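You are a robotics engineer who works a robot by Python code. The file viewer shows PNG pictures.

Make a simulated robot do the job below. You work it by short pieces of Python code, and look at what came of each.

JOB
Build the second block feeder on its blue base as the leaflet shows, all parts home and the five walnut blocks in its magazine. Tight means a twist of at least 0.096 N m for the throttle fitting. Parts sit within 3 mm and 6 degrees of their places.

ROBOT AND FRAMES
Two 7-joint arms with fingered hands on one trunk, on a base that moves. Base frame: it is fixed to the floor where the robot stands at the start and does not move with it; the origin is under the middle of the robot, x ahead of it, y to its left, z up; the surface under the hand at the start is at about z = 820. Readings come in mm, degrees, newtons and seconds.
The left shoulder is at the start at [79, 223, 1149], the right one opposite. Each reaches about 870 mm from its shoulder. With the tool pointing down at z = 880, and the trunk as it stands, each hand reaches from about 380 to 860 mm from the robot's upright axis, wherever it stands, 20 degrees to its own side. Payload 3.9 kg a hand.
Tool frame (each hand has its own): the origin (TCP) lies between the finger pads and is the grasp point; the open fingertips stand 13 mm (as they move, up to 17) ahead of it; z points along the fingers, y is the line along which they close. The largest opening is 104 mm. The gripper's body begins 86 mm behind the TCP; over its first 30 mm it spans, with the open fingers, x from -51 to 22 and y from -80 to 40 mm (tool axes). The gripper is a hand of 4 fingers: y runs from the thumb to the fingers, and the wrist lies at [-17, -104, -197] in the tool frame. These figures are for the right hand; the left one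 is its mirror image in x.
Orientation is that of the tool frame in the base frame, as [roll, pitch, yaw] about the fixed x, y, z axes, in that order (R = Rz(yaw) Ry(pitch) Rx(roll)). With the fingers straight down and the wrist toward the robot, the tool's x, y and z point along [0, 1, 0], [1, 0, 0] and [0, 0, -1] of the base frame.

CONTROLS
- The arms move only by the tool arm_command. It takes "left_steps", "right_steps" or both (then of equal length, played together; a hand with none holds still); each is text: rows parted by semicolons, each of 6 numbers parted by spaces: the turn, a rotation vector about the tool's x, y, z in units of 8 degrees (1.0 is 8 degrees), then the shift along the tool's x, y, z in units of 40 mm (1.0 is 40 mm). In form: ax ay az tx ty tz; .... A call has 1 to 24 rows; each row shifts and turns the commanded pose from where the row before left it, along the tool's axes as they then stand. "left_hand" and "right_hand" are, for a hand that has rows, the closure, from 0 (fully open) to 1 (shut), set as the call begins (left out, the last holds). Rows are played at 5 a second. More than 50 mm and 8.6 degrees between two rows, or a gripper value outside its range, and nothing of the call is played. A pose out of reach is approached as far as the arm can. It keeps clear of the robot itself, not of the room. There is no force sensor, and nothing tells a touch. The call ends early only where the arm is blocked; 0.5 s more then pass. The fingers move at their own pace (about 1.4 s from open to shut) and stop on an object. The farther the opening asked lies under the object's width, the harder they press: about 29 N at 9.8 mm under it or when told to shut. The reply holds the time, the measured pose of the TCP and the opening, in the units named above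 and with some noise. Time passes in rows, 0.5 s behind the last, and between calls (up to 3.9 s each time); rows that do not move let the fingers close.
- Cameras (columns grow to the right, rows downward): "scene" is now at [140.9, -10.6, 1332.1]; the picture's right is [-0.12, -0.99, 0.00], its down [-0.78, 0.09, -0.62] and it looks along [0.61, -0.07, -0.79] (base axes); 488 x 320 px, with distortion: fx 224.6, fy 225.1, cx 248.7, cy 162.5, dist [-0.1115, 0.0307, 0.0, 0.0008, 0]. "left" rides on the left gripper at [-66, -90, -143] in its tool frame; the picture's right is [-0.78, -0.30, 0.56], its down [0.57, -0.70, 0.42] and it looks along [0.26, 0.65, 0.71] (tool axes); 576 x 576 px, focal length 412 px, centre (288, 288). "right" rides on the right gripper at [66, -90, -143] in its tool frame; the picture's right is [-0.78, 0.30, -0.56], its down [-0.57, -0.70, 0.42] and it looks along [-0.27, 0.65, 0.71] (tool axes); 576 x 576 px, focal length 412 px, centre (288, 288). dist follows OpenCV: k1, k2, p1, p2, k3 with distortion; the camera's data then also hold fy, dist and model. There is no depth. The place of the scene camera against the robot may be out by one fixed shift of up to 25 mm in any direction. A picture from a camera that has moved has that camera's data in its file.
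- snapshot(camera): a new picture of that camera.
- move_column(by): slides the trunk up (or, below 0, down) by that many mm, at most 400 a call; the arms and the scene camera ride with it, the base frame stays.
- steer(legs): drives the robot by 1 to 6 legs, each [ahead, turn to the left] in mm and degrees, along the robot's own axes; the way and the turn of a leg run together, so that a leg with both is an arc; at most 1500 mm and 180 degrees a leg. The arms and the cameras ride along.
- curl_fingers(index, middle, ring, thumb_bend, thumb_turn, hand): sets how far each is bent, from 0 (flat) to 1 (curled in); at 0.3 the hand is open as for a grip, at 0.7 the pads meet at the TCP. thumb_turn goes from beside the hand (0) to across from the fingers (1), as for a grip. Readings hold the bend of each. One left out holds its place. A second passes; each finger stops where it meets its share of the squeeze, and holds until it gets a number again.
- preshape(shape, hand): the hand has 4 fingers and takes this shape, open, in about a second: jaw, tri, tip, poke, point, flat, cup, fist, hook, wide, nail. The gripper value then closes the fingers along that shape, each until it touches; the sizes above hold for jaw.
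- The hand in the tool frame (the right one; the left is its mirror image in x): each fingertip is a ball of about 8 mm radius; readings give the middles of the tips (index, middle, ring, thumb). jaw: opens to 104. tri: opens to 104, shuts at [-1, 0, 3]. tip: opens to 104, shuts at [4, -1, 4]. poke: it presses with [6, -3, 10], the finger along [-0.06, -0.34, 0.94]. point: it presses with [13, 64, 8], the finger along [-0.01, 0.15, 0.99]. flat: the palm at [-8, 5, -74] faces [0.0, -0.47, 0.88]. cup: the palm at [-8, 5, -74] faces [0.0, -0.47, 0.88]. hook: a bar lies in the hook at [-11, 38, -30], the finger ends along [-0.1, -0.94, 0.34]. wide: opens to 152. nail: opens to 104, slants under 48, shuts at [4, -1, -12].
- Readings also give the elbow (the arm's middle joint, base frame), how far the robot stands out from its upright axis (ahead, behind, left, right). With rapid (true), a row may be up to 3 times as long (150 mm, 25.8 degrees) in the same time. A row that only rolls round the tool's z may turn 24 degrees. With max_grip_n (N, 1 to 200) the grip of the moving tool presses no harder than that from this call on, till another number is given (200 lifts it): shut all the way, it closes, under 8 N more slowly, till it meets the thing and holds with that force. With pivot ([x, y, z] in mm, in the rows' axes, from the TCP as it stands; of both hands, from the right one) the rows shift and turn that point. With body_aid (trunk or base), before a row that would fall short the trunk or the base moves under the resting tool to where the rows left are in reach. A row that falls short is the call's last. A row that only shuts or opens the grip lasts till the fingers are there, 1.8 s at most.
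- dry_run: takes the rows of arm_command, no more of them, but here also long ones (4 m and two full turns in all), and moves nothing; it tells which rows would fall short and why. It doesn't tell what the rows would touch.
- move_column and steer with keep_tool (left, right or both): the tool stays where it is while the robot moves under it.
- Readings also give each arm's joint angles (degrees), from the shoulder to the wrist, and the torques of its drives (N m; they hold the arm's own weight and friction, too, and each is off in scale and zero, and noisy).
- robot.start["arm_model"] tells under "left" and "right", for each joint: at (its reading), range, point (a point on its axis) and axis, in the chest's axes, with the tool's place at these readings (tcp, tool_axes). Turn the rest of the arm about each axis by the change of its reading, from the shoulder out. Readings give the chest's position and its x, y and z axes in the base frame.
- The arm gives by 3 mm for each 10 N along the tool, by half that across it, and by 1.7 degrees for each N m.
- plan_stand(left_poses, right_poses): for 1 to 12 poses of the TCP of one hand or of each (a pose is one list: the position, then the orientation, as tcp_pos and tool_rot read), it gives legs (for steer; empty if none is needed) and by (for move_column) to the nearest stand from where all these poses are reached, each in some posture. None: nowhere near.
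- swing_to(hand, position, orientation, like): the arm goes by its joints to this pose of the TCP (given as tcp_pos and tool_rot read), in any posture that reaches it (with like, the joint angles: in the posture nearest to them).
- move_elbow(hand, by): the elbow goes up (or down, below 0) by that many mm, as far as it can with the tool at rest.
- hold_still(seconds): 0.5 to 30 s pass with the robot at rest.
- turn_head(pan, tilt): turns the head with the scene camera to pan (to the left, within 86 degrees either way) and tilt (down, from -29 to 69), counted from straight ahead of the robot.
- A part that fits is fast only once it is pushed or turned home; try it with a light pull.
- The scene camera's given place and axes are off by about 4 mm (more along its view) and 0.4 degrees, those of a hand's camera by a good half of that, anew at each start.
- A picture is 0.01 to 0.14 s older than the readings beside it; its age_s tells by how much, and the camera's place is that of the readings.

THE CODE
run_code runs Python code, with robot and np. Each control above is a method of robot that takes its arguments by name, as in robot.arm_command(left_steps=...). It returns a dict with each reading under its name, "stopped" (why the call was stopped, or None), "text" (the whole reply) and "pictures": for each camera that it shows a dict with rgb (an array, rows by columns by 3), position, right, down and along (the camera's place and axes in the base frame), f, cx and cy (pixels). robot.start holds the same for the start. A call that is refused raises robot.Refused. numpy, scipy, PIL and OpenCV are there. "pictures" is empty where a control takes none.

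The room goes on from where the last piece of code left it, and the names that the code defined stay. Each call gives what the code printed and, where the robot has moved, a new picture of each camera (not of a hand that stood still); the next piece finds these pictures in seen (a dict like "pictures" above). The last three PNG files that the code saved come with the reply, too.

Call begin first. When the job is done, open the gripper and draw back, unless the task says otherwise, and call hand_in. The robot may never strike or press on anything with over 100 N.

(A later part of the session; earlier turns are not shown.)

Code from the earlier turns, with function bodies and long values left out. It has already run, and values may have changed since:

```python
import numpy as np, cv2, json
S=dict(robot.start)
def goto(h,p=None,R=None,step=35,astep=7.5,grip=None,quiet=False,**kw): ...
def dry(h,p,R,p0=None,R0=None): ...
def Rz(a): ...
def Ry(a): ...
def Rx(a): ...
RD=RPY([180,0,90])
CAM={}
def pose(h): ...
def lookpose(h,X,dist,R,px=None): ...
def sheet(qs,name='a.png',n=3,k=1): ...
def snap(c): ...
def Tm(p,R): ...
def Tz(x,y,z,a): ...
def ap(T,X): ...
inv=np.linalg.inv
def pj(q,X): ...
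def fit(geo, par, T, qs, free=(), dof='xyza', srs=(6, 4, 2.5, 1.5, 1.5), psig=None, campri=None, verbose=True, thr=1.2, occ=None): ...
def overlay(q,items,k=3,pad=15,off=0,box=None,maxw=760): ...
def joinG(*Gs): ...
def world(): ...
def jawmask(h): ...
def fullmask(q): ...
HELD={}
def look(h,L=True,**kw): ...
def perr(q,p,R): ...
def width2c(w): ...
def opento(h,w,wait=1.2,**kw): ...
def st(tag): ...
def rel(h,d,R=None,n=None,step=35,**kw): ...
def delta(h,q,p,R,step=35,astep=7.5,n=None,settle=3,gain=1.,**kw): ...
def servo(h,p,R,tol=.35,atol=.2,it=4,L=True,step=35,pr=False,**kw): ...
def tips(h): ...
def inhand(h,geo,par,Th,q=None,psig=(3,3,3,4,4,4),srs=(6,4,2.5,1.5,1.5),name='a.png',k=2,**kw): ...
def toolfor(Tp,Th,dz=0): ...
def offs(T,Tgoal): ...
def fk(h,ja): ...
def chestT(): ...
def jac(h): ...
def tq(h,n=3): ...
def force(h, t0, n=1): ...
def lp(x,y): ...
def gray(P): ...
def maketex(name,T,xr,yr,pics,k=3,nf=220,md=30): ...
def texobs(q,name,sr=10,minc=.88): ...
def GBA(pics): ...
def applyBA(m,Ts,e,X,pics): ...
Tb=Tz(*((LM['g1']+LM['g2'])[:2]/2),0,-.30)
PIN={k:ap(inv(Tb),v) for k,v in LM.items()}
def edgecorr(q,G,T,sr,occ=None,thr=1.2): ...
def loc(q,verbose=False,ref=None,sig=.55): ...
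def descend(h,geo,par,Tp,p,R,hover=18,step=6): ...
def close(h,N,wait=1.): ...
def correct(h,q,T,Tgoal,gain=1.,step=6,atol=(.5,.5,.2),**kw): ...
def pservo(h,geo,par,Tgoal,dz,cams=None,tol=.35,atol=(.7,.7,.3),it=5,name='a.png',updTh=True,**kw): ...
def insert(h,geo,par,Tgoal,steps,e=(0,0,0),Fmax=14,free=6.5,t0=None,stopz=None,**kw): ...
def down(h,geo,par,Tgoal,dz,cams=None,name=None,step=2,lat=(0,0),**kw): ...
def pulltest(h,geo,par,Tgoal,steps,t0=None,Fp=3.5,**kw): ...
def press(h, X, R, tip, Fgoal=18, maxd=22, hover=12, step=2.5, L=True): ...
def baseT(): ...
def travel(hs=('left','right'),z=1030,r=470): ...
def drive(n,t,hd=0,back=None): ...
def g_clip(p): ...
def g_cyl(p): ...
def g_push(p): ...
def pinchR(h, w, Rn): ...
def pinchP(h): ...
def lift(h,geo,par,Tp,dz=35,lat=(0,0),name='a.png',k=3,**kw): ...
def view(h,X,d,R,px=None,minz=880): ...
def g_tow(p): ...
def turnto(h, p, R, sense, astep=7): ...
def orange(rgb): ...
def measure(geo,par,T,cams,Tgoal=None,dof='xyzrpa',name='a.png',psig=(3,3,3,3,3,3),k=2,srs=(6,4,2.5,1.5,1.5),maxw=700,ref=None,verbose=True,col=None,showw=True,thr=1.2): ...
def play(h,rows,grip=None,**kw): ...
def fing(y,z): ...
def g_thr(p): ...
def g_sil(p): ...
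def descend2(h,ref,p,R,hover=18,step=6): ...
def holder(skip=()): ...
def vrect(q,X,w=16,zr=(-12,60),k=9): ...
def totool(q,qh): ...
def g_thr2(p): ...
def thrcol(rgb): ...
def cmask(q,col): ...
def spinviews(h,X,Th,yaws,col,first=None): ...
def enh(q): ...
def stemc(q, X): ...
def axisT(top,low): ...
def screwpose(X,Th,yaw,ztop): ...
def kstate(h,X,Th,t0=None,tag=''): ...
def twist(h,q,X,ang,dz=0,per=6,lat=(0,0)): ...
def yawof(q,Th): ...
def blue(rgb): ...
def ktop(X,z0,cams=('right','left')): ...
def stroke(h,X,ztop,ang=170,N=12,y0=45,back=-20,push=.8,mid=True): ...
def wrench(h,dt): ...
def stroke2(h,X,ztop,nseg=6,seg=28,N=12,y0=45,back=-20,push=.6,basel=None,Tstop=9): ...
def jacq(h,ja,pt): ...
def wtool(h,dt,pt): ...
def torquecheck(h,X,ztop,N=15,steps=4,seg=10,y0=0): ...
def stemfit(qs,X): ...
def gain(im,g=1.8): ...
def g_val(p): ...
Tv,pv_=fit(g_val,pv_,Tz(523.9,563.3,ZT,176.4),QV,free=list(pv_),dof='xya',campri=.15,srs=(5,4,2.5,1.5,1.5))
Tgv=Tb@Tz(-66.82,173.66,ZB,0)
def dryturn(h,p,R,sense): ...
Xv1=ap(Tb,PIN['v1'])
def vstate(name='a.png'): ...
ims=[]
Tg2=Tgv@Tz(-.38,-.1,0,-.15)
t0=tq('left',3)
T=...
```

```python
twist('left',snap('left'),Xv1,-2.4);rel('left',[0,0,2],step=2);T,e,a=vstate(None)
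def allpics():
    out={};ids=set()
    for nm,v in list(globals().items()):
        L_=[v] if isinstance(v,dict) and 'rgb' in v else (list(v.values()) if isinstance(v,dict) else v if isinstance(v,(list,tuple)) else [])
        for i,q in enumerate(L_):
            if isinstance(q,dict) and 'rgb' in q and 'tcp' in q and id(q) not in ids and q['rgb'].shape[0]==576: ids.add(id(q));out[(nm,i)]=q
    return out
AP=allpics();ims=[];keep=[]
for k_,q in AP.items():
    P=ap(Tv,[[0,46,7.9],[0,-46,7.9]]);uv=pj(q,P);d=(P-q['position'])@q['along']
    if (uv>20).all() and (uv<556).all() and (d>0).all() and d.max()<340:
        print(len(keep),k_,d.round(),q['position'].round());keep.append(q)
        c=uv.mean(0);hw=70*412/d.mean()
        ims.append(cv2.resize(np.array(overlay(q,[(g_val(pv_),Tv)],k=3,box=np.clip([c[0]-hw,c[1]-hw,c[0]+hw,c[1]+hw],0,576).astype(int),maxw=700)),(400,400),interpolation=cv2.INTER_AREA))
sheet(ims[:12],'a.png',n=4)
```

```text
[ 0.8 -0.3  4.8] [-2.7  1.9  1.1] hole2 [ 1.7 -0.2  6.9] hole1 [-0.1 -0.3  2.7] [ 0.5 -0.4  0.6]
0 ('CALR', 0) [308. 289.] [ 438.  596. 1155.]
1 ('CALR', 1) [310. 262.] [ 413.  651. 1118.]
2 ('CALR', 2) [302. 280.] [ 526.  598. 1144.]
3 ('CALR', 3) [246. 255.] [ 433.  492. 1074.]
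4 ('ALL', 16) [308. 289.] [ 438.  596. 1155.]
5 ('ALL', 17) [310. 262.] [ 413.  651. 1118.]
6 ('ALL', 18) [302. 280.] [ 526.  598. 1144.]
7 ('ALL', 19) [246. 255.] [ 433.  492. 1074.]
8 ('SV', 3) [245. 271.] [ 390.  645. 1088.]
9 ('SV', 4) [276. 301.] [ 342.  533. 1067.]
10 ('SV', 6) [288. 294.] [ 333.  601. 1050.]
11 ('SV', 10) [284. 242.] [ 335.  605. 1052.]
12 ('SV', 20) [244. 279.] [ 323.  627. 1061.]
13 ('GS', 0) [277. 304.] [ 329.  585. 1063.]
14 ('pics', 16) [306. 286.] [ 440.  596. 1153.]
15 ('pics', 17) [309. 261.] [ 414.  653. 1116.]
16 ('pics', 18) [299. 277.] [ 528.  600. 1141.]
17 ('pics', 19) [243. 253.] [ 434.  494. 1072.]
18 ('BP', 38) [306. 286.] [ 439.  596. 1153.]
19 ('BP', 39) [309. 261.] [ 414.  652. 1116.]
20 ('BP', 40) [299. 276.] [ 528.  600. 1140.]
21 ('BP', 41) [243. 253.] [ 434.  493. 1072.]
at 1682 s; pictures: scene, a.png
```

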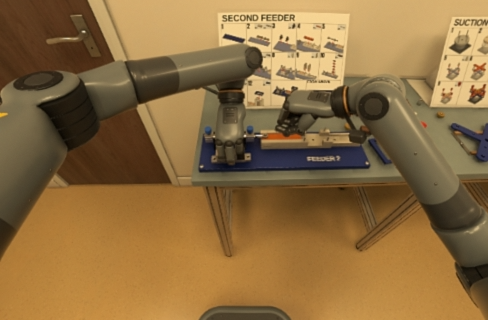

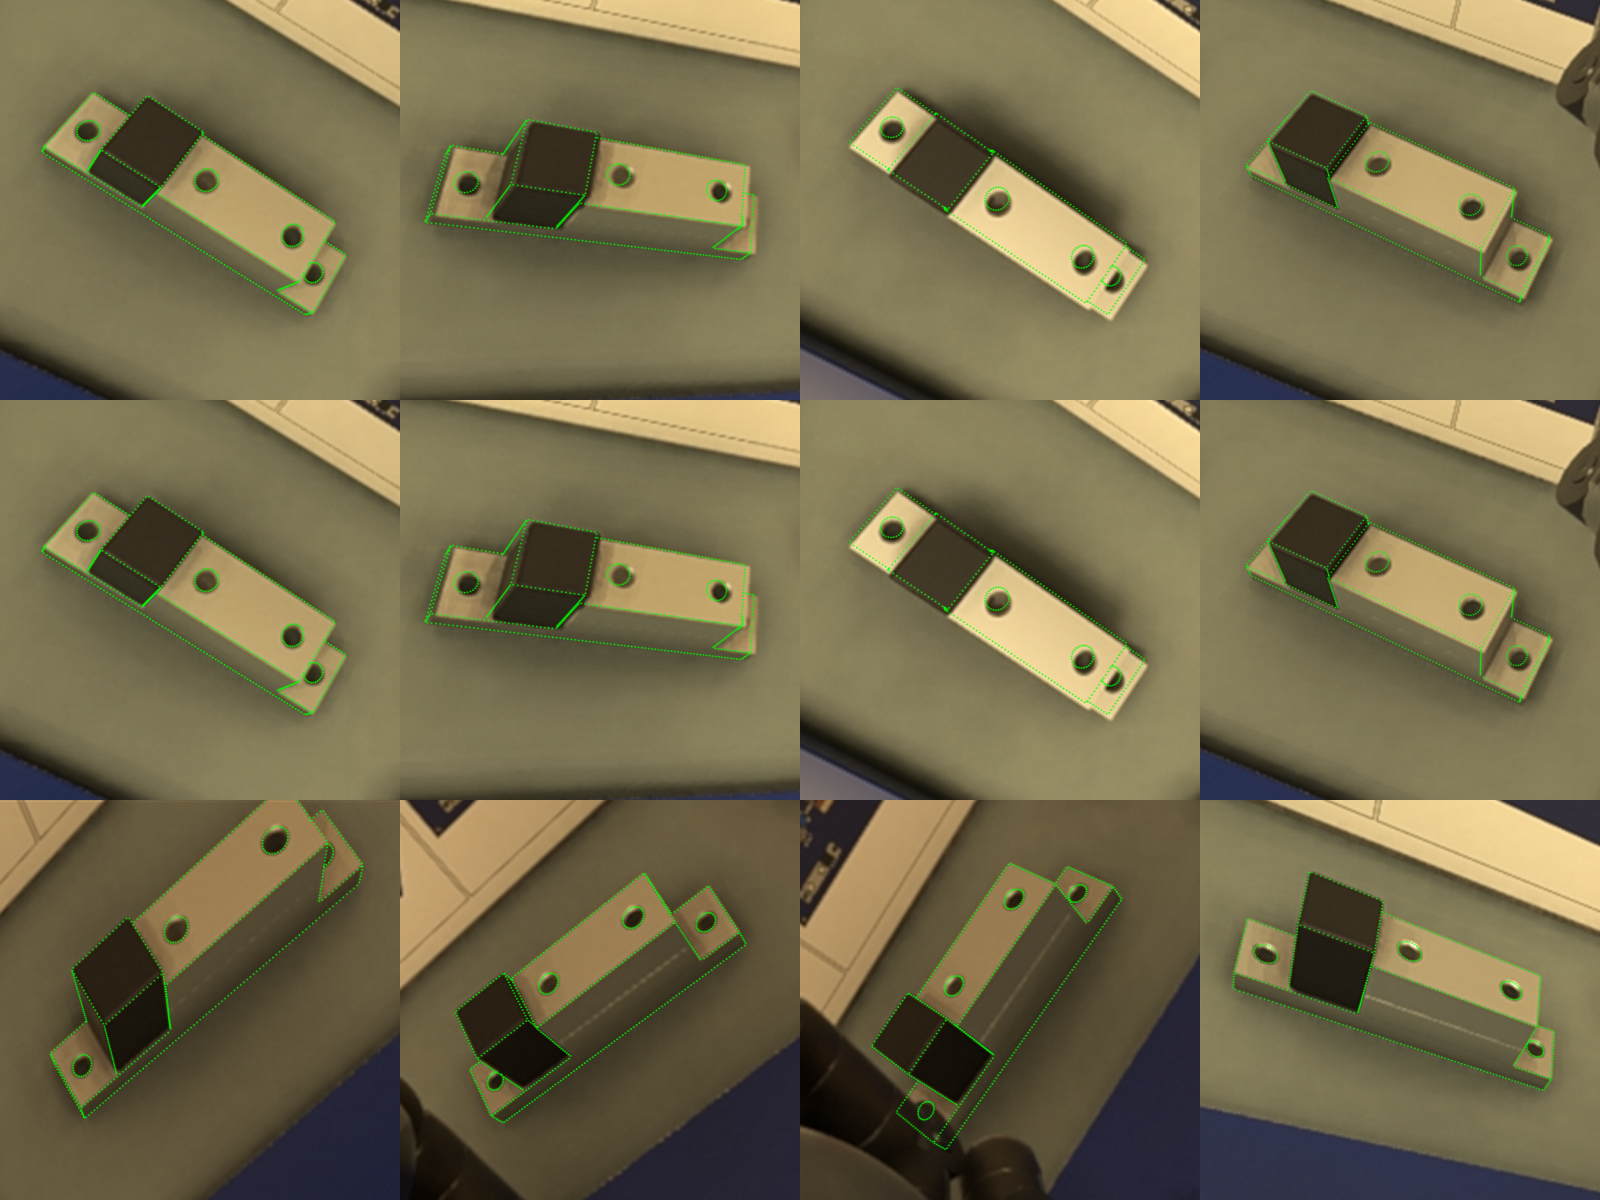

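```python
Xp=ap(Tb,[-66.84,127.69,839])
box=np.array([[x,y,z] for x in (-51,29) for y in (-52,42) for z in (-129,-10)],float)
for yaw in (15,25,35,45):
  for pit in (-45,-50,-54):
    R=Rz(yaw)@Ry(pit)@RD;p=lookpose('right',Xp,290,R,(150,290));C=p+R@CAM['right'][0];B=p+box@R.T
    over=B[B[:,0]>290]
    print(yaw,pit,p.round(),C.round(),'elev %.0f'%np.degrees(np.arcsin((C[2]-Xp[2])/290)),'maxn %.0f'%B[:,0].max(),'minz over table',over[:,2].min().round() if len(over) else None,dry('right',p,R)[:50])
```

```text
15 -45 [255. 695. 871.] [ 81. 717. 908.] elev 14 maxn 290 minz over table 908.0 every row is in reach
right fingertips at the last
15 -50 [253. 694. 861.] [ 77. 716. 884.] elev 9 maxn 285 minz over table None every row is in reach
right fingertips at the last
15 -54 [252. 694. 852.] [ 74. 715. 863.] elev 5 maxn 281 minz over table None every row is in reach
right fingertips at the last
25 -45 [273. 679. 871.] [ 98. 671. 908.] elev 14 maxn 315 minz over table 908.0 every row is in reach
right fingertips at the last
25 -50 [271. 678. 861.] [ 93. 669. 884.] elev 9 maxn 310 minz over table 899.0 every row is in reach
right fingertips at the last
25 -54 [270. 677. 852.] [ 91. 668. 863.] elev 5 maxn 306 minz over table 892.0 every row is in reach
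right fingertips at the last
35 -45 [293. 666. 871.] [122. 628. 908.] elev 14 maxn 341 minz over table 908.0 every row is in reach
right fingertips at the last
35 -50 [291. 665. 861.] [118. 625. 884.] elev 9 maxn 336 minz over table 899.0 every row is in reach
right fingertips at the last
35 -54 [290. 664. 852.] [116. 624. 863.] elev 5 maxn 333 minz over table 892.0 every row is in reach
right fingertips at the last
45 -45 [315. 658. 871.] [153. 590. 908.] elev 14 maxn 367 minz over table 842.0 every row is in reach
right fingertips at the last
45 -50 [313. 656. 861.] [150. 587. 884.] elev 9 maxn 363 minz over table 827.0 every row is in reach
right fingertips at the last
45 -54 [312. 655. 852.] [148. 585. 863.] elev 5 maxn 360 minz over table 816.0 every row is in reach
right fingertips at the last
at 1682 s; pictures: scene
```

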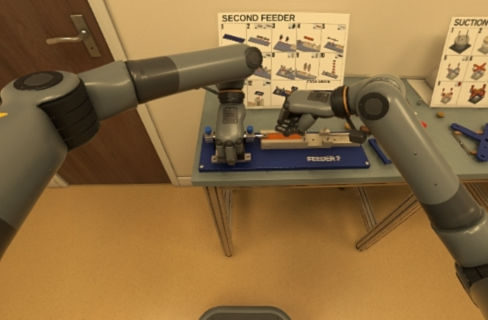

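```python
R=Rz(15)@Ry(-54)@RD;p=lookpose('right',Xp,290,R,(150,290))
pR0,RR0=pose('right')
goto('right',[250,690,950],quiet=True);goto('right',[245,694,940],R,quiet=True);goto('right',p,R,step=15)
q=look('right');print(q['d'])
c=pj(q,[Xp+[0,40,0]])[0]
Gp=dict(box=[],cyl=[(2,PIN[k][0],PIN[k][1],835.5,841.5,3) for k in ('v1','v2')],circ=[])
bx=(int(c[0]-100),int(c[1]-100),int(c[0]+100),int(c[1]+100))
sheet([overlay(q,[],k=5,box=bx,maxw=1000),overlay(q,[(g_val(pv_),T),(Gp,Tb)],k=5,box=bx,maxw=1000)],'a.png',n=2)
```

```text
!! right hand out of reach, approached as far as the arm can: row 1 (row 1: joint 4 at its end (1 is at the shoulder); short by 1.0 mm and 6.0 degrees)
!! right hand out of reach, approached as far as the arm can: row 1 (row 1: joint 4 at its end (1 is at the shoulder); short by 10.0 mm and 6.0 degrees)
right at [250.  688.8 949.1] err [-1.6 -4.8 96.8] ang 55.7 w 0.1
[-1.4 -0.4 -0.6]
Traceback (most recent call last):
  File "code143", line 8, in <module>
    sheet([overlay(q,[],k=5,box=bx,maxw=1000),overlay(q,[(g_val(pv_),T),(Gp,Tb)],k=5,box=bx,maxw=1000)],'a.png',n=2)
           ~~~~~~~^^^^^^^^^^^^^^^^^^^^^^^^^^^
  File "code28", line 115, in overlay
    uv=np.vstack(pts)
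ValueError: need at least one array to concatenate
at 1685 s; pictures: scene, right
```

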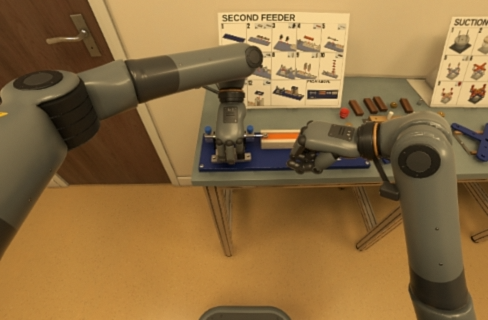

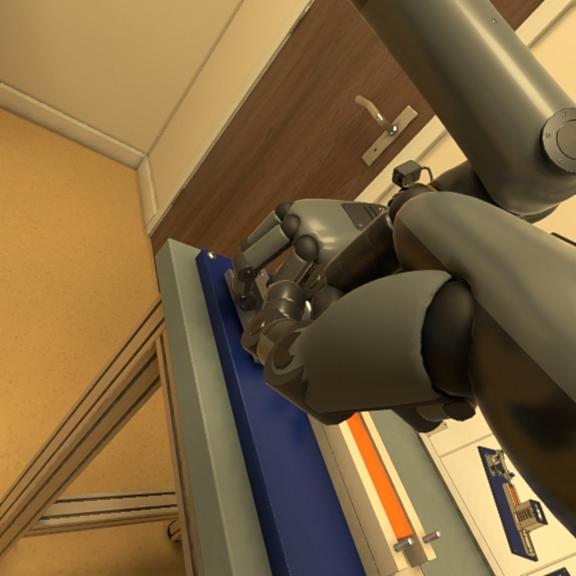

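```python
goto('right',pR0,RR0)
print(dry('right',p,R)[:200])
goto('right',p,R,step=15)
q=look('right');print(q['d'],S['right_joint angles'])
c=pj(q,[Xp+[0,40,0]])[0]
bx=np.clip([c[0]-100,c[1]-100,c[0]+100,c[1]+100],0,576).astype(int)
sheet([overlay(q,[(Gp,Tb)],k=5,box=bx,maxw=1000),overlay(q,[(g_val(pv_),T),(Gp,Tb)],k=5,box=bx,maxw=1000)],'a.png',n=2)
```

```text
right at [358.  700.9 943.3] err [-1.3  1.6  1.7] ang 0.3 w 0.1
every row is in reach
right fingertips at the last pose, as now bent (base frame): [[435.0, 569.0, 880.0], [432.0, 550.0, 878.0], [424.0, 532.0, 879.0], [479.0, 577.0, 874.0]]
right at [251.3 692.3 850.6] err [-0.4 -1.4 -1.6] ang 0.3 w 0.1
[-0.2 -0.5 -1. ] [-42.4, 9.0, -28.3, 135.9, 24.6, -3.8, -32.7]
at 1689 s; pictures: scene, right, a.png
```

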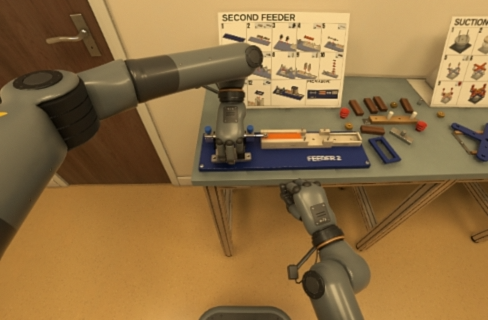

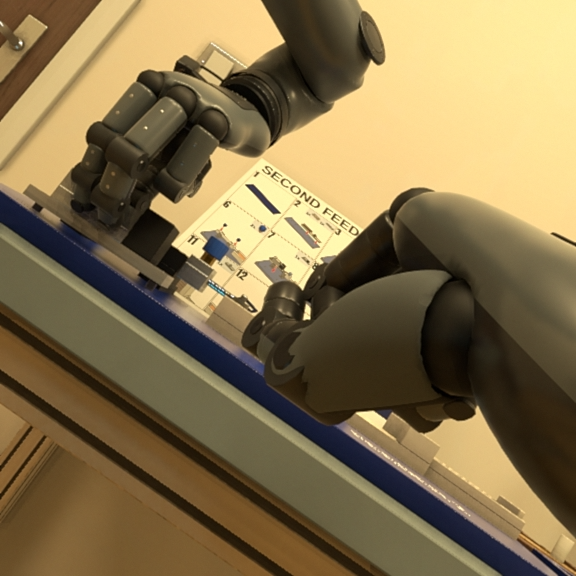

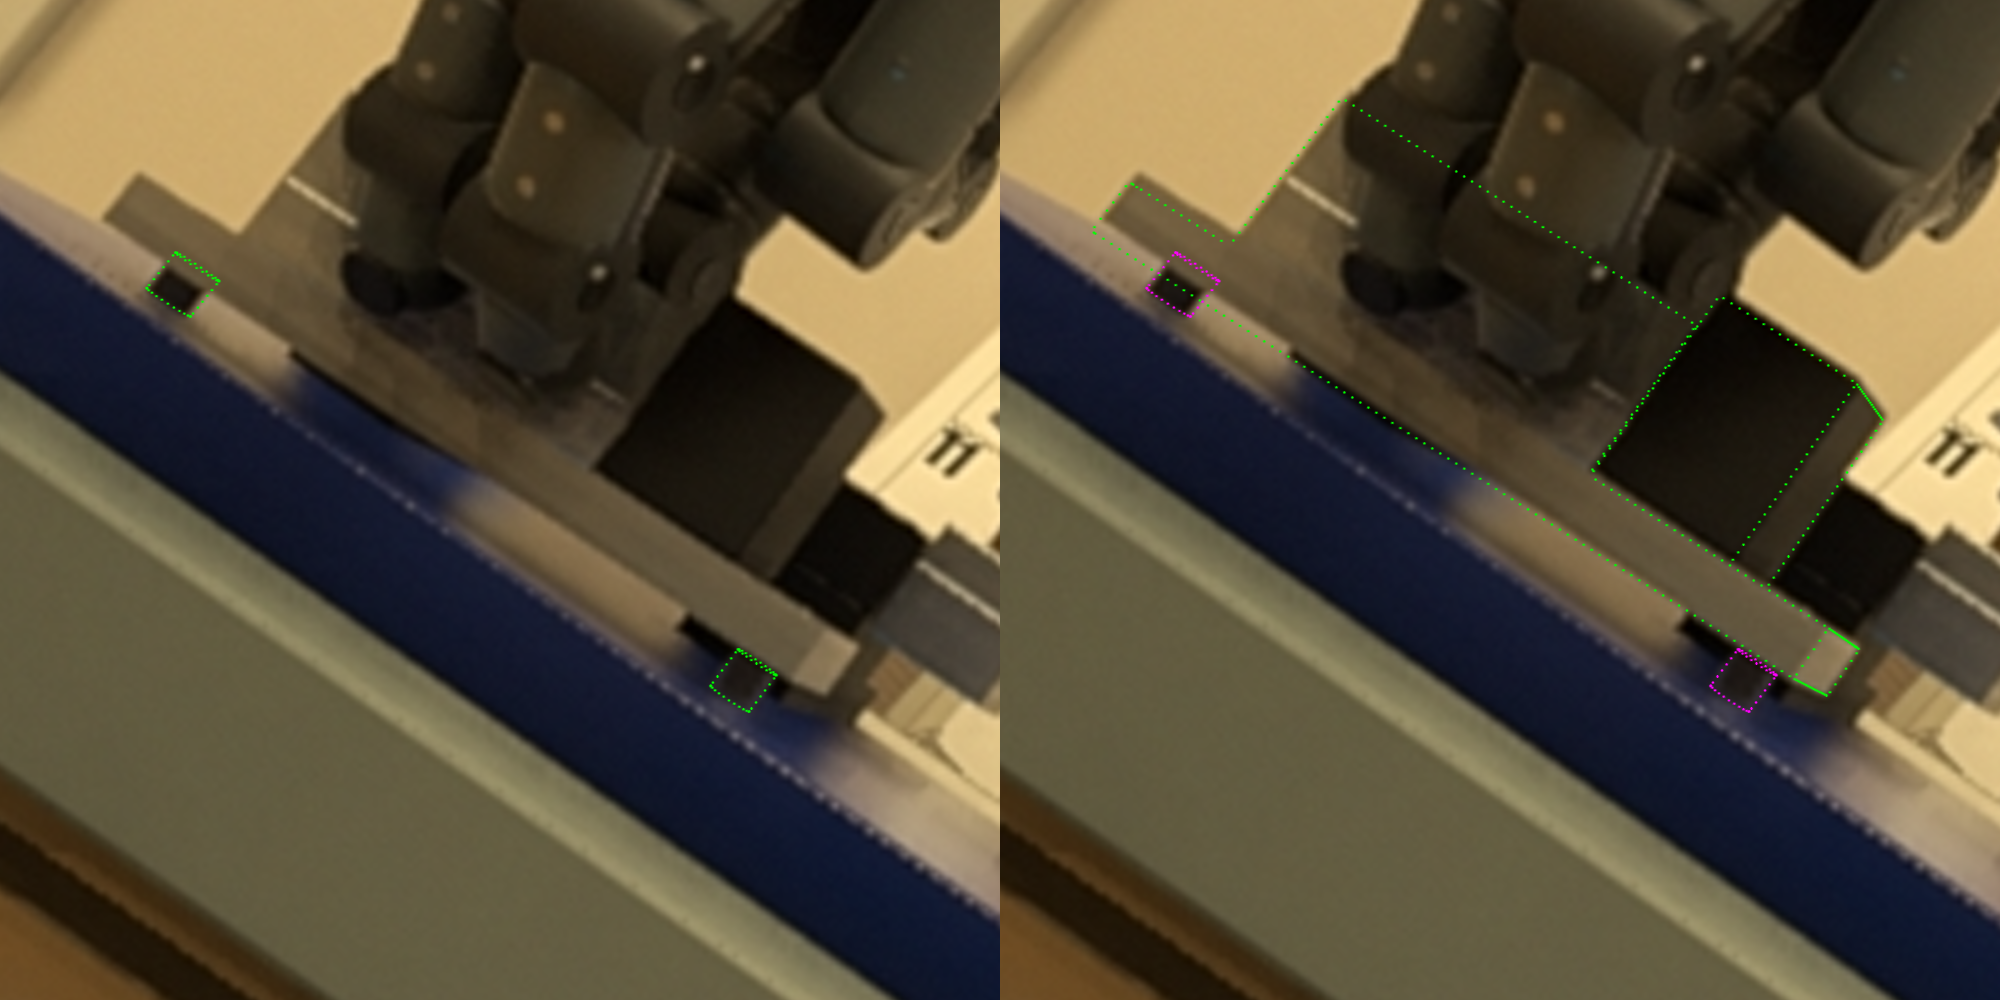

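```python
goto('right',pR0,RR0,step=20)
R=Rz(52)@Ry(-39)@RD;p=lookpose('right',Xp,280,R,(150,290));B=p+box@R.T;print(p,B.min(0).round(),B.max(0).round(),dry('right',p,R)[:40])
goto('right',p,R,step=15)
T,e,a=vstate(None)
rel('left',[0,0,9],step=2);T,e,a=vstate(None)
T,qs=pservo('left',g_val,pv_,Tgv,11,it=3,name='a.png',k=4,atol=(.4,.5,.25),tol=.3)
```

```text
right at [360.4 698.6 943. ] err [ 1.2 -0.7  1.4] ang 0.3 w 0.1
[339.5 664.4 880.3] [242. 537. 855.] [ 396.  703. 1007.] every row is in reach
right fingertips a
right at [337.8 663.6 878.9] err [-1.7 -0.8 -1.4] ang 0.3 w 0.1
[ 0.6 -0.2  5.5] [-1.7  1.2  1.4] hole2 [ 1.7 -0.2  6.9] hole1 [-0.6 -0.2  4.2] [ 1.  -2.8 -1.5]
[ 1.4 -0.7 14.1] [-1.2  0.6  1.8] hole2 [ 2.9 -0.7 15.1] hole1 [ 0.  -0.7 13.2] [-0.2 -0.2 -0.4]
 part 0 [1.42, -0.45, 3.06] [-1.18, 0.6, 1.76]
 part 1 [0.23, -1.02, 0.03] [-0.41, 0.4, 0.31]
 part 2 [0.47, -0.47, -0.61] [-0.36, 0.07, -0.46]
 part 3 [-0.02, -0.0, -0.74] [0.21, 0.42, 0.32]
at 1698 s; pictures: scene, right, left, a.png
```

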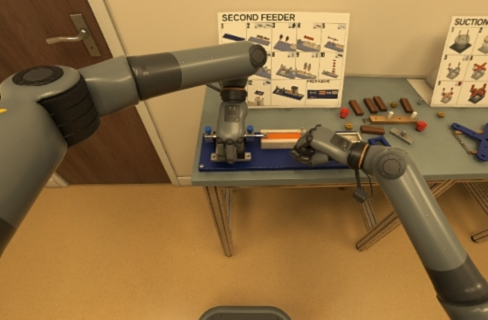

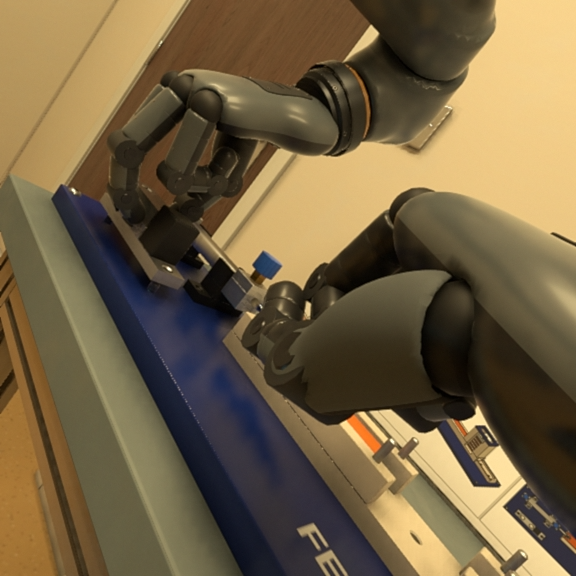

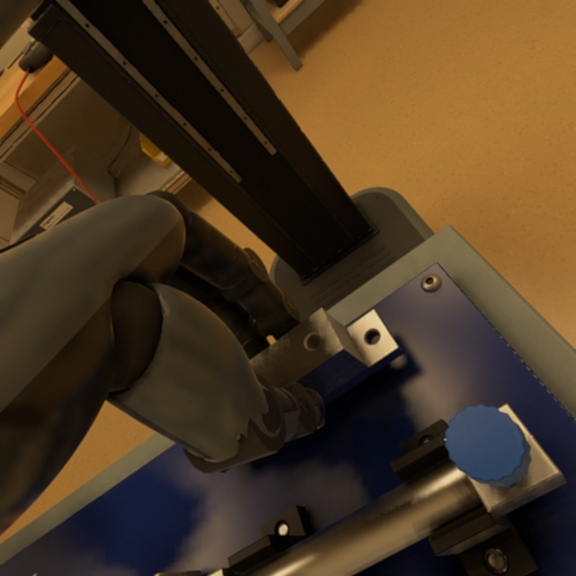

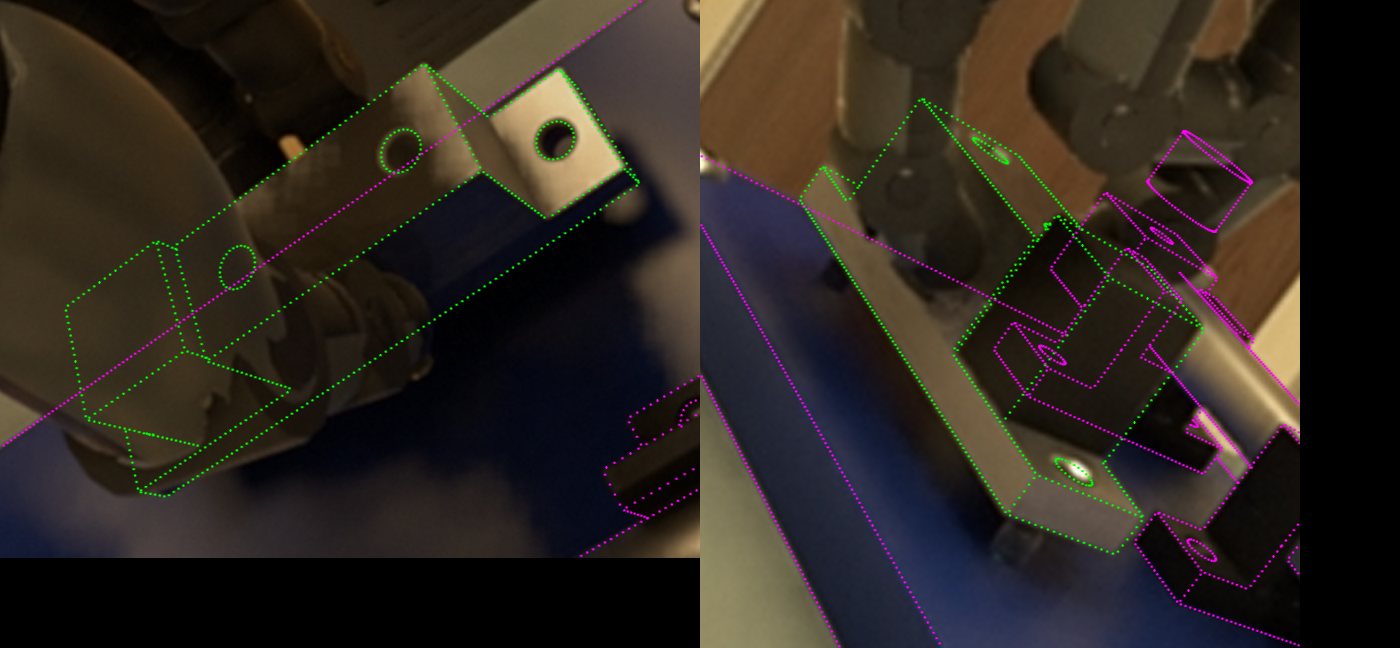

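```python
Tg3=Tgv@Tm([0,-.1,0],Rx(1.3))
T,qs=pservo('left',g_val,pv_,Tg3,10.5,it=3,name=None,k=4,atol=(.4,.5,.25),tol=.3)
t0=tq('left',3)
for i in range(9):
    e,a=offs(T,Tg3)
    lat=-.5*e[:2] if e[2]>8.8 else np.zeros(2)
    rel('left',[lat[0],lat[1],-1.],step=2);T,e,a=vstate()
    if force('left',t0,2)[2]<-4: break
```

```text
part 0 [-0.01, 0.28, -0.23] [-1.11, 0.43, 0.29]
 part 1 [-0.69, -0.4, 0.23] [-0.6, -0.11, -0.22]
 part 2 [-0.28, 0.86, 0.33] [-0.02, -0.14, -0.15]
 part 3 [-0.35, 0.78, 0.29] [0.04, -0.15, -0.23]
[ 0.1 -0.6  9.9] [ 1.3 -0.1 -0.1] hole2 [-0.  -0.6  8.8] hole1 [ 0.2 -0.6 10.9] [ 0.1 -0.   0.4]
[ 0.4 -0.6  9.5] [ 1.4 -0.2 -0.1] hole2 [ 0.3 -0.6  8.4] hole1 [ 0.6 -0.6 10.6] [-0.1 -0.  -0.3]
[-0.1  0.3  8.6] [ 1.5 -0.1 -0.2] hole2 [-0.3  0.3  7.4] hole1 [0.  0.3 9.8] [-0.  -0.3 -0.6]
[0.  0.1 7.8] [ 1.4 -0.1 -0.3] hole2 [-0.2  0.1  6.7] hole1 [0.2 0.1 9. ] [-0.1 -0.1 -0.6]
[ 0.3 -0.1  6.8] [ 1.1 -0.1 -0.3] hole2 [ 0.1 -0.1  5.9] hole1 [ 0.5 -0.1  7.7] [-0.1  0.2 -1.1]
[ 0.3 -0.1  6.1] [ 0.6 -0.1 -0.4] hole2 [-0.  -0.1  5.6] hole1 [ 0.7 -0.1  6.5] [-0.2 -0.6 -2.4]
[ 0.4 -0.2  6. ] [ 0.6 -0.1 -0.5] hole2 [-0.  -0.2  5.6] hole1 [ 0.7 -0.2  6.5] [-0.1  0.3 -2.6]
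[ 0.3 -0.1  5.8] [ 0.4  0.  -0.5] hole2 [-0.1 -0.1  5.5] hole1 [ 0.7 -0.1  6.1] [ 0.3  2.6 -3.4]
[-0.1 -0.1  5.2] [ 0.2 -0.5 -0.7] hole2 [-0.6 -0.1  5. ] hole1 [ 0.4 -0.1  5.4] [-0.8  1.1 -5. ]
at 1714 s; pictures: scene, left, a.png
```

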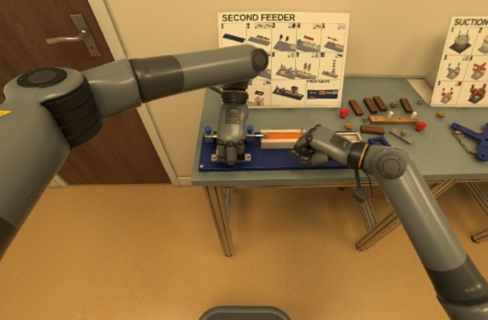

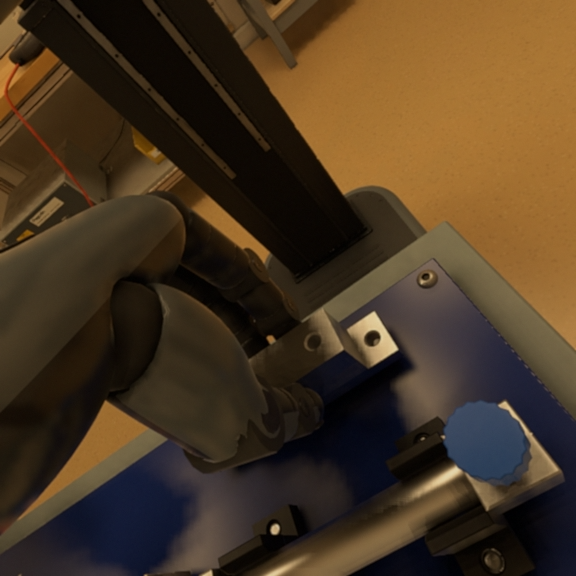

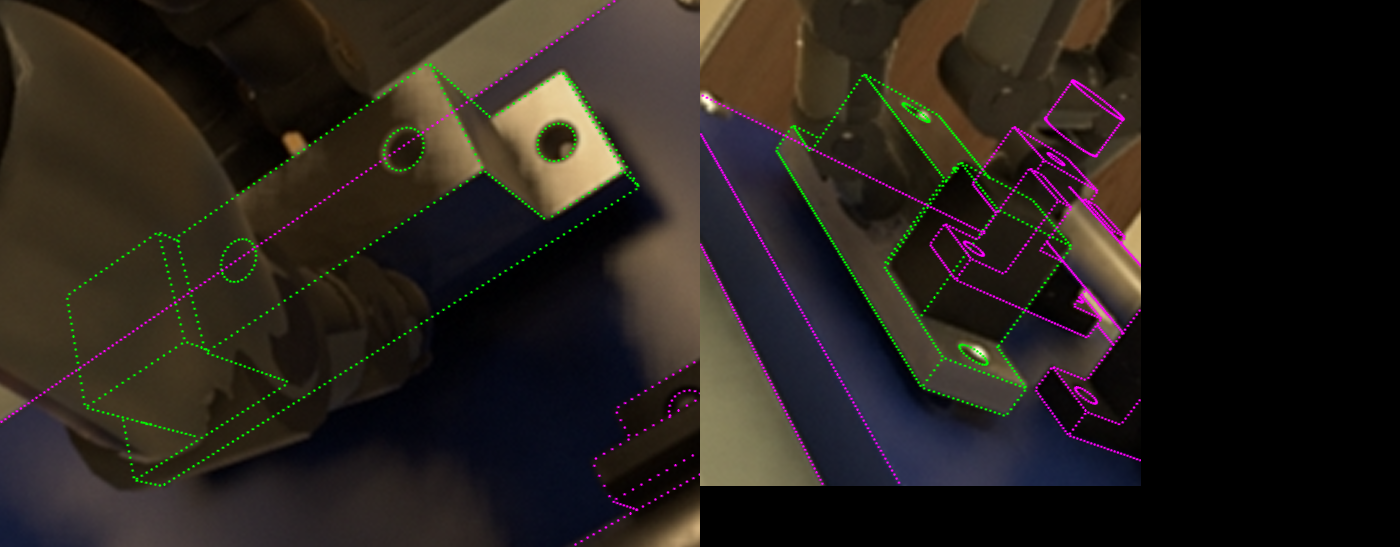

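```python
for i in range(6):
    rel('left',[0,0,-1.],step=2);T,e,a=vstate()
    if force('left',t0,2)[2]<-11 or abs(a[0])>1.2: break
```

```text
[-0.2 -0.3  5.2] [ 0.2 -0.2 -0.8] hole2 [-0.8 -0.3  5. ] hole1 [ 0.5 -0.3  5.3] [ 0.1  1.3 -7.6]
[-0.2 -0.2  4.5] [ 0.6 -0.7 -0.7] hole2 [-0.8 -0.2  4.1] hole1 [ 0.3 -0.2  5. ] [-1.5  2.2 -8.1]
[-0.3 -0.2  4.5] [ 0.7 -0.6 -0.6] hole2 [-0.8 -0.2  3.9] hole1 [ 0.2 -0.2  5. ] [-0.9  1.7 -9.1]
[-0.3 -0.2  3.9] [ 1.3 -0.3 -0.6] hole2 [-0.8 -0.2  2.8] hole1 [ 0.1 -0.2  4.9] [ -0.3   1.3 -11.1]
at 1720 s; pictures: scene, a.png
```

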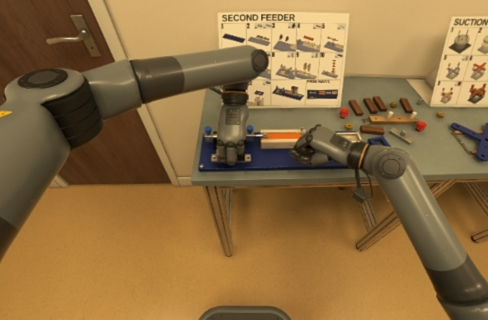

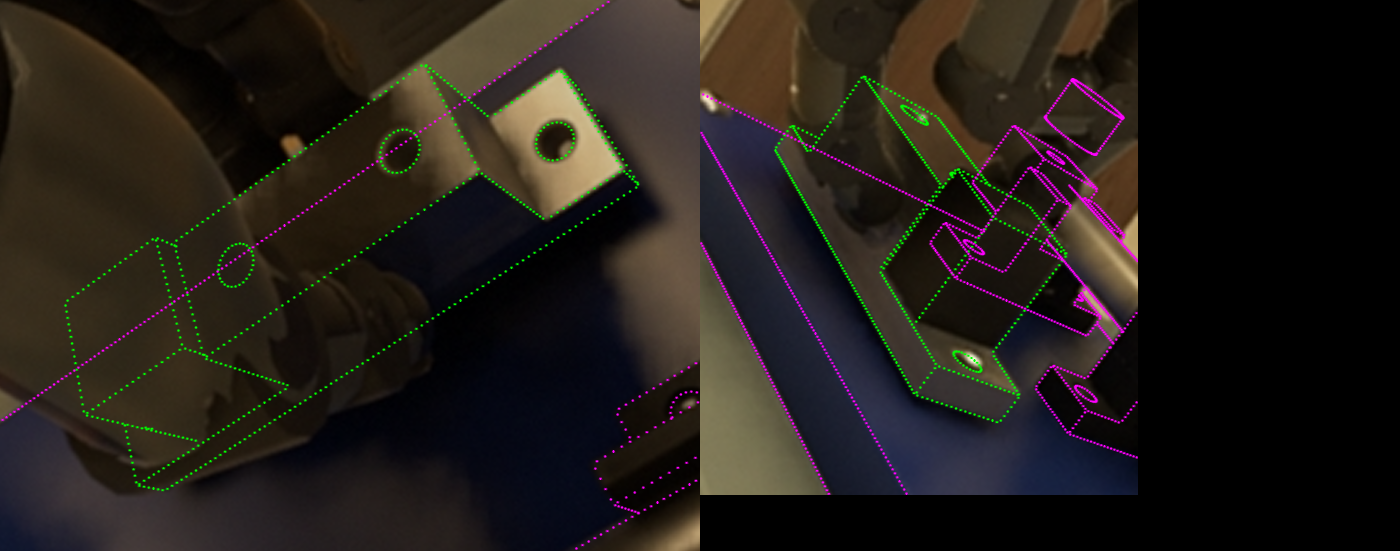

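```python
Xv2=ap(Tb,PIN['v2'])
for i in range(5):
    twist('left',snap('left'),Xv2,.7);T,e,a=vstate()
    if ap(inv(Tgv)@T,[0,46,0])[2]<4: break
```

```text
[-0.5 -0.2  3.6] [ 1.4 -0.5 -0.5] hole2 [-0.8 -0.2  2.6] hole1 [-0.1 -0.2  4.7] [-2.4  1.6 -9.7]
[-0.7  0.2  2.9] [ 0.6 -0.7 -0.1] hole2 [-0.8  0.2  2.4] hole1 [-0.7  0.2  3.3] [-2.7 -0.3 -9.4]
at 1723 s; pictures: scene, a.png
```

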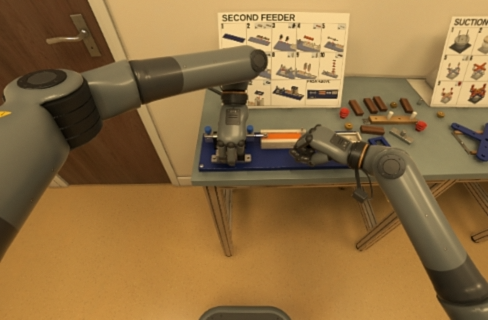

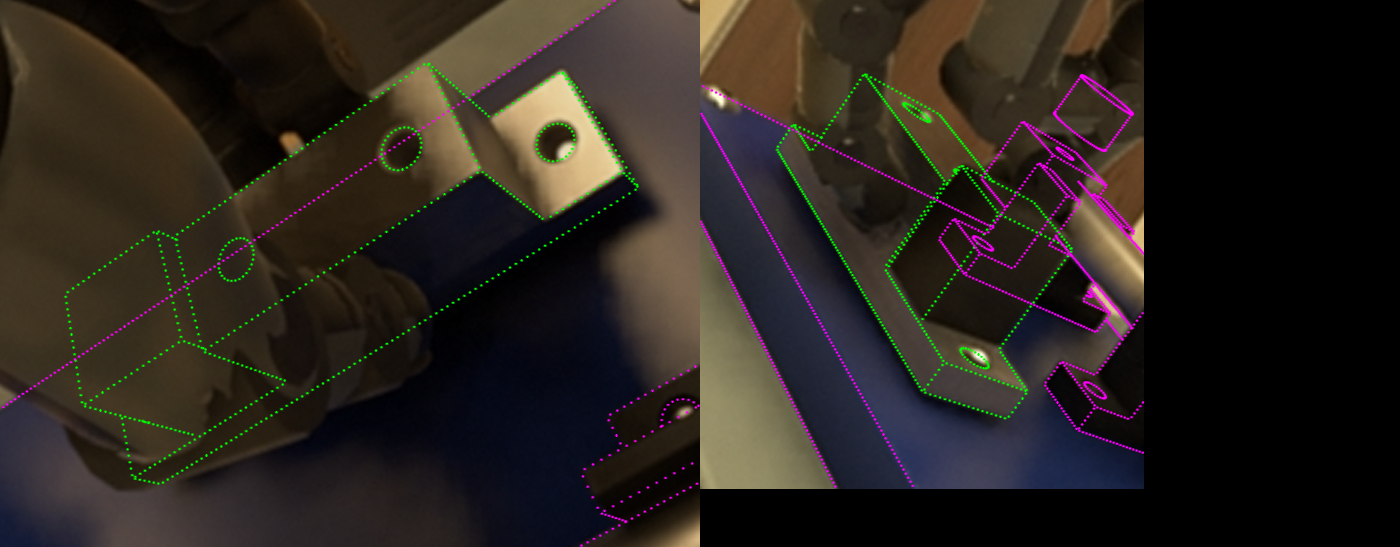

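```python
twist('left',snap('left'),Xv2,-.6)
for i in range(9):
    rel('left',[0,0,-1.5],step=2);T,e,a=vstate()
    if force('left',t0,2)[2]<-22 or abs(a[0])>2.5: break
tips('left')
```

```text
[-0.7 -0.2  2.9] [ 0.5 -0.5 -0.1] hole2 [-0.8 -0.2  2.5] hole1 [-0.6 -0.2  3.3] [ -0.3  -1.2 -11.9]
[-0.8 -0.2  0.7] [-1.2  0.4 -0.2] hole2 [-0.9 -0.2  1.7] hole1 [-0.6 -0.2 -0.3] [ -0.   -1.7 -10.3]
[-0.7 -0.3  0.1] [-0.7  0.3  0.1] hole2 [-0.7 -0.3  0.7] hole1 [-0.8 -0.3 -0.5] [ -0.5  -1.  -11.2]
[-0.6 -0.2 -0.3] [-0.4  0.6  0.2] hole2 [-0.5 -0.2 -0. ] hole1 [-0.8 -0.2 -0.6] [ -0.8  -1.8 -14.3]
[-0.7 -0.4 -0.3] [-0.4  0.3  0.3] hole2 [-0.4 -0.4  0. ] hole1 [-0.9 -0.4 -0.6] [ -0.4  -2.5 -17.2]
[-0.5 -0.2 -0.3] [-0.3  0.3  0.2] hole2 [-0.3 -0.2 -0.1] hole1 [-0.7 -0.2 -0.5] [ -0.9  -2.2 -19.5]
[-0.6 -0.2 -0.3] [-0.3  0.4  0.3] hole2 [-0.4 -0.2 -0.1] hole1 [-0.8 -0.2 -0.5] [ -0.8  -2.9 -23.9]
left w 14.2 [[-7.9, 13.2, 3.0], [11.4, 12.0, 3.7], [30.2, -4.9, -64.4], [0.3, -17.3, 1.9]] [0.67, 0.68, 1.0, 0.61, 1.0]
at 1734 s; pictures: scene, left, a.png
```

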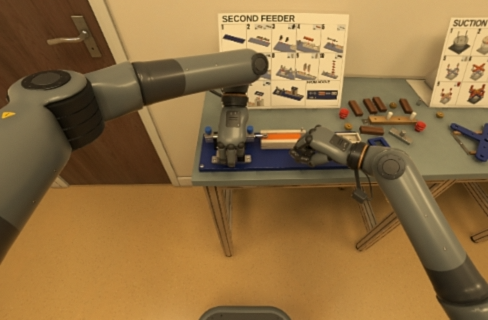

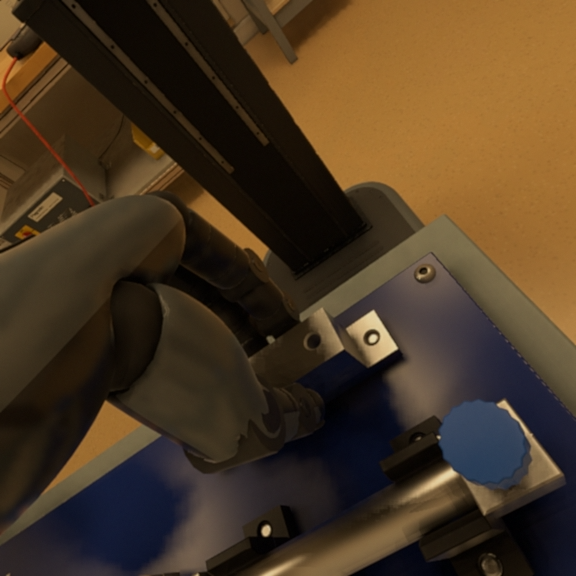

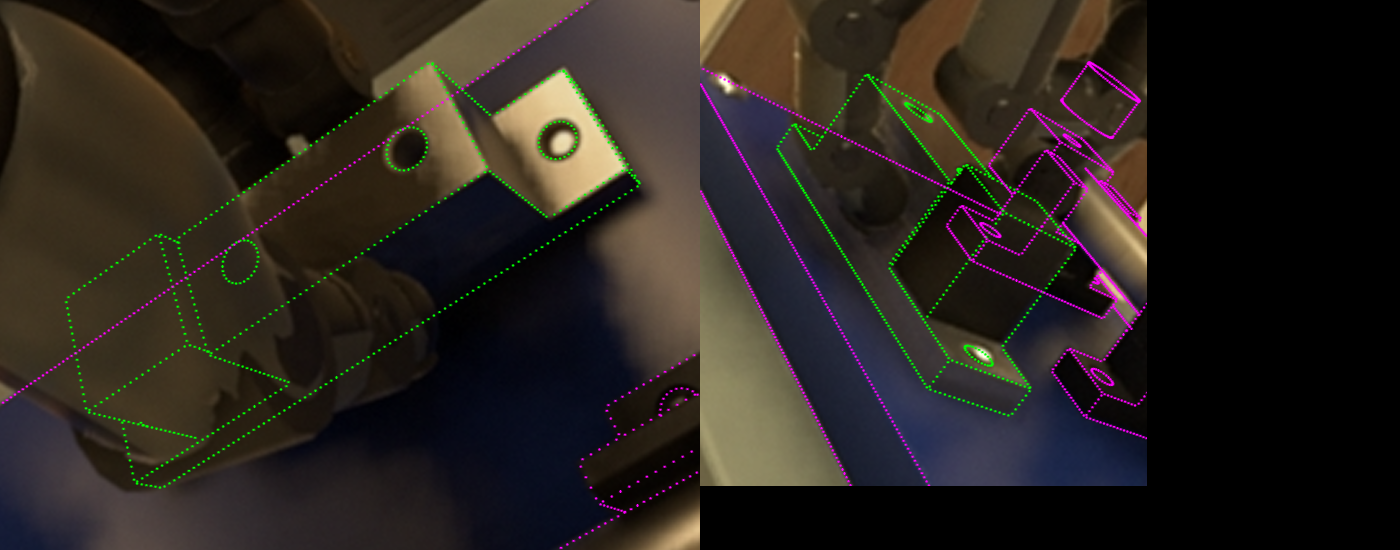

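```python
for dz in (5,4,3,2,1.5,1.5,1.5,1.5):
    rel('left',[0,0,dz],step=2);T,e,a=vstate()
    if force('left',t0,2)[2]>6 or e[2]>1.2: break
```

```text
[-0.6 -0.2 -0.3] [-0.3  0.4  0.3] hole2 [-0.4 -0.2 -0.1] hole1 [-0.8 -0.2 -0.5] [ -1.1  -1.1 -13.6]
[-0.5  0.  -0.4] [-0.2  0.6  0.3] hole2 [-0.2  0.  -0.2] hole1 [-0.7  0.  -0.6] [-0.6 -1.7 -4.6]
[-0.4 -0.  -0.4] [-0.2  0.4  0.2] hole2 [-0.3 -0.  -0.2] hole1 [-0.6 -0.  -0.6] [-0.2 -0.2  0.2]
[-0.6 -0.2 -0.2] [-0.3  0.5  0.1] hole2 [-0.5 -0.2  0. ] hole1 [-0.6 -0.2 -0.4] [1.1 0.2 5.7]
[-0.5 -0.1 -0.2] [-0.2  0.2  0.2] hole2 [-0.3 -0.1 -0.1] hole1 [-0.7 -0.1 -0.4] [-0.   0.9  9. ]
at 1742 s; pictures: scene, a.png
```

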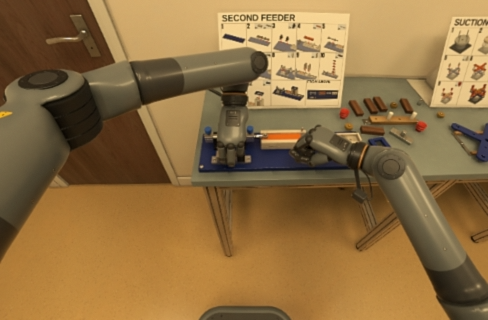

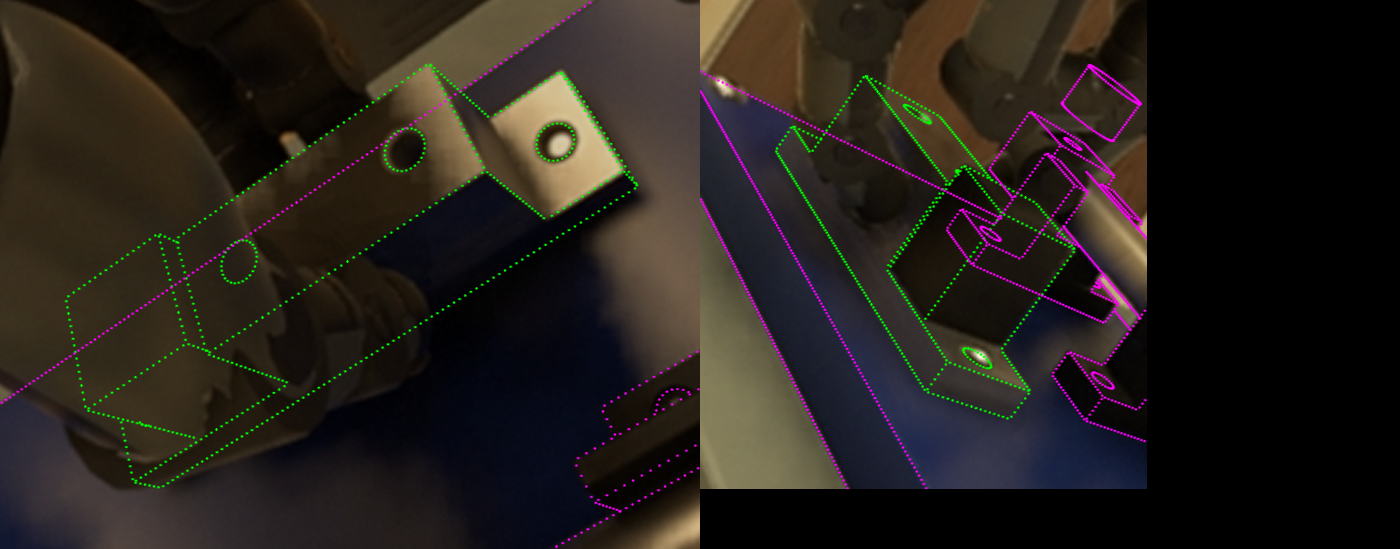

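```python
rel('left',[0,0,-4.5],step=2);print(force('left',t0,2))
opento('left',36,1.5);HELD.pop('left',None)
rel('left',[0,0,30],step=8);rel('left',[0,0,100],step=25)
goto('right',pR0,RR0,step=20)
turnto('left',[330,930,1000],Rz(-60)@RD,+1)
X=np.array([354,835,860.])
VV=[]
for yaw,pit,d in [(-60,0,260),(-88,-10,260),(-20,0,260)]:
    q=view('left',X,d,Rz(yaw)@Ry(pit)@RD,(430,280))
    if q: VV.append(look('left'))
VV.append(look('right'))
Tvp,pvp=fit(g_val,pv_,Tgv,VV,free=('pa','pb','h','rp'),dof='xyzrpa',campri=.2)
print(offs(Tvp,Tgv))
sheet([overlay(q,[(g_val(pvp),Tvp)],k=2,maxw=500,off=o) for q,o in zip(VV,fit.off)],'a.png',n=4)
```

```text
[ 0.5 -0.5 -0.8]
right at [360.  700.2 940.6] err [ 0.7  0.8 -1. ] ang 0.2 w 0.1
left turned 122 [-3.1 -1.7 -0.7] [ 0.2  0.2 -0.1] [100.9, 88.3, -95.3, 130.9, 104.1, -39.9, 1.1]
fit n [230, 169, 247, 236] inl 0.78 med 0.26 pos [353.99, 834.01, 835.62] rpy [-0.06, -0.32, -0.1] sd [0.12, 0.14, 0.18, 0.12, 0.12, 0.06] {'pa': 27.85, 'pb': -6.04, 'h': 32.37, 'rp': 3.45} off 0.1
(array([-0.2,  0.2,  0.1]), array([-0.1, -0.3,  0.2]))
at 1759 s; pictures: scene, right, left, a.png
```

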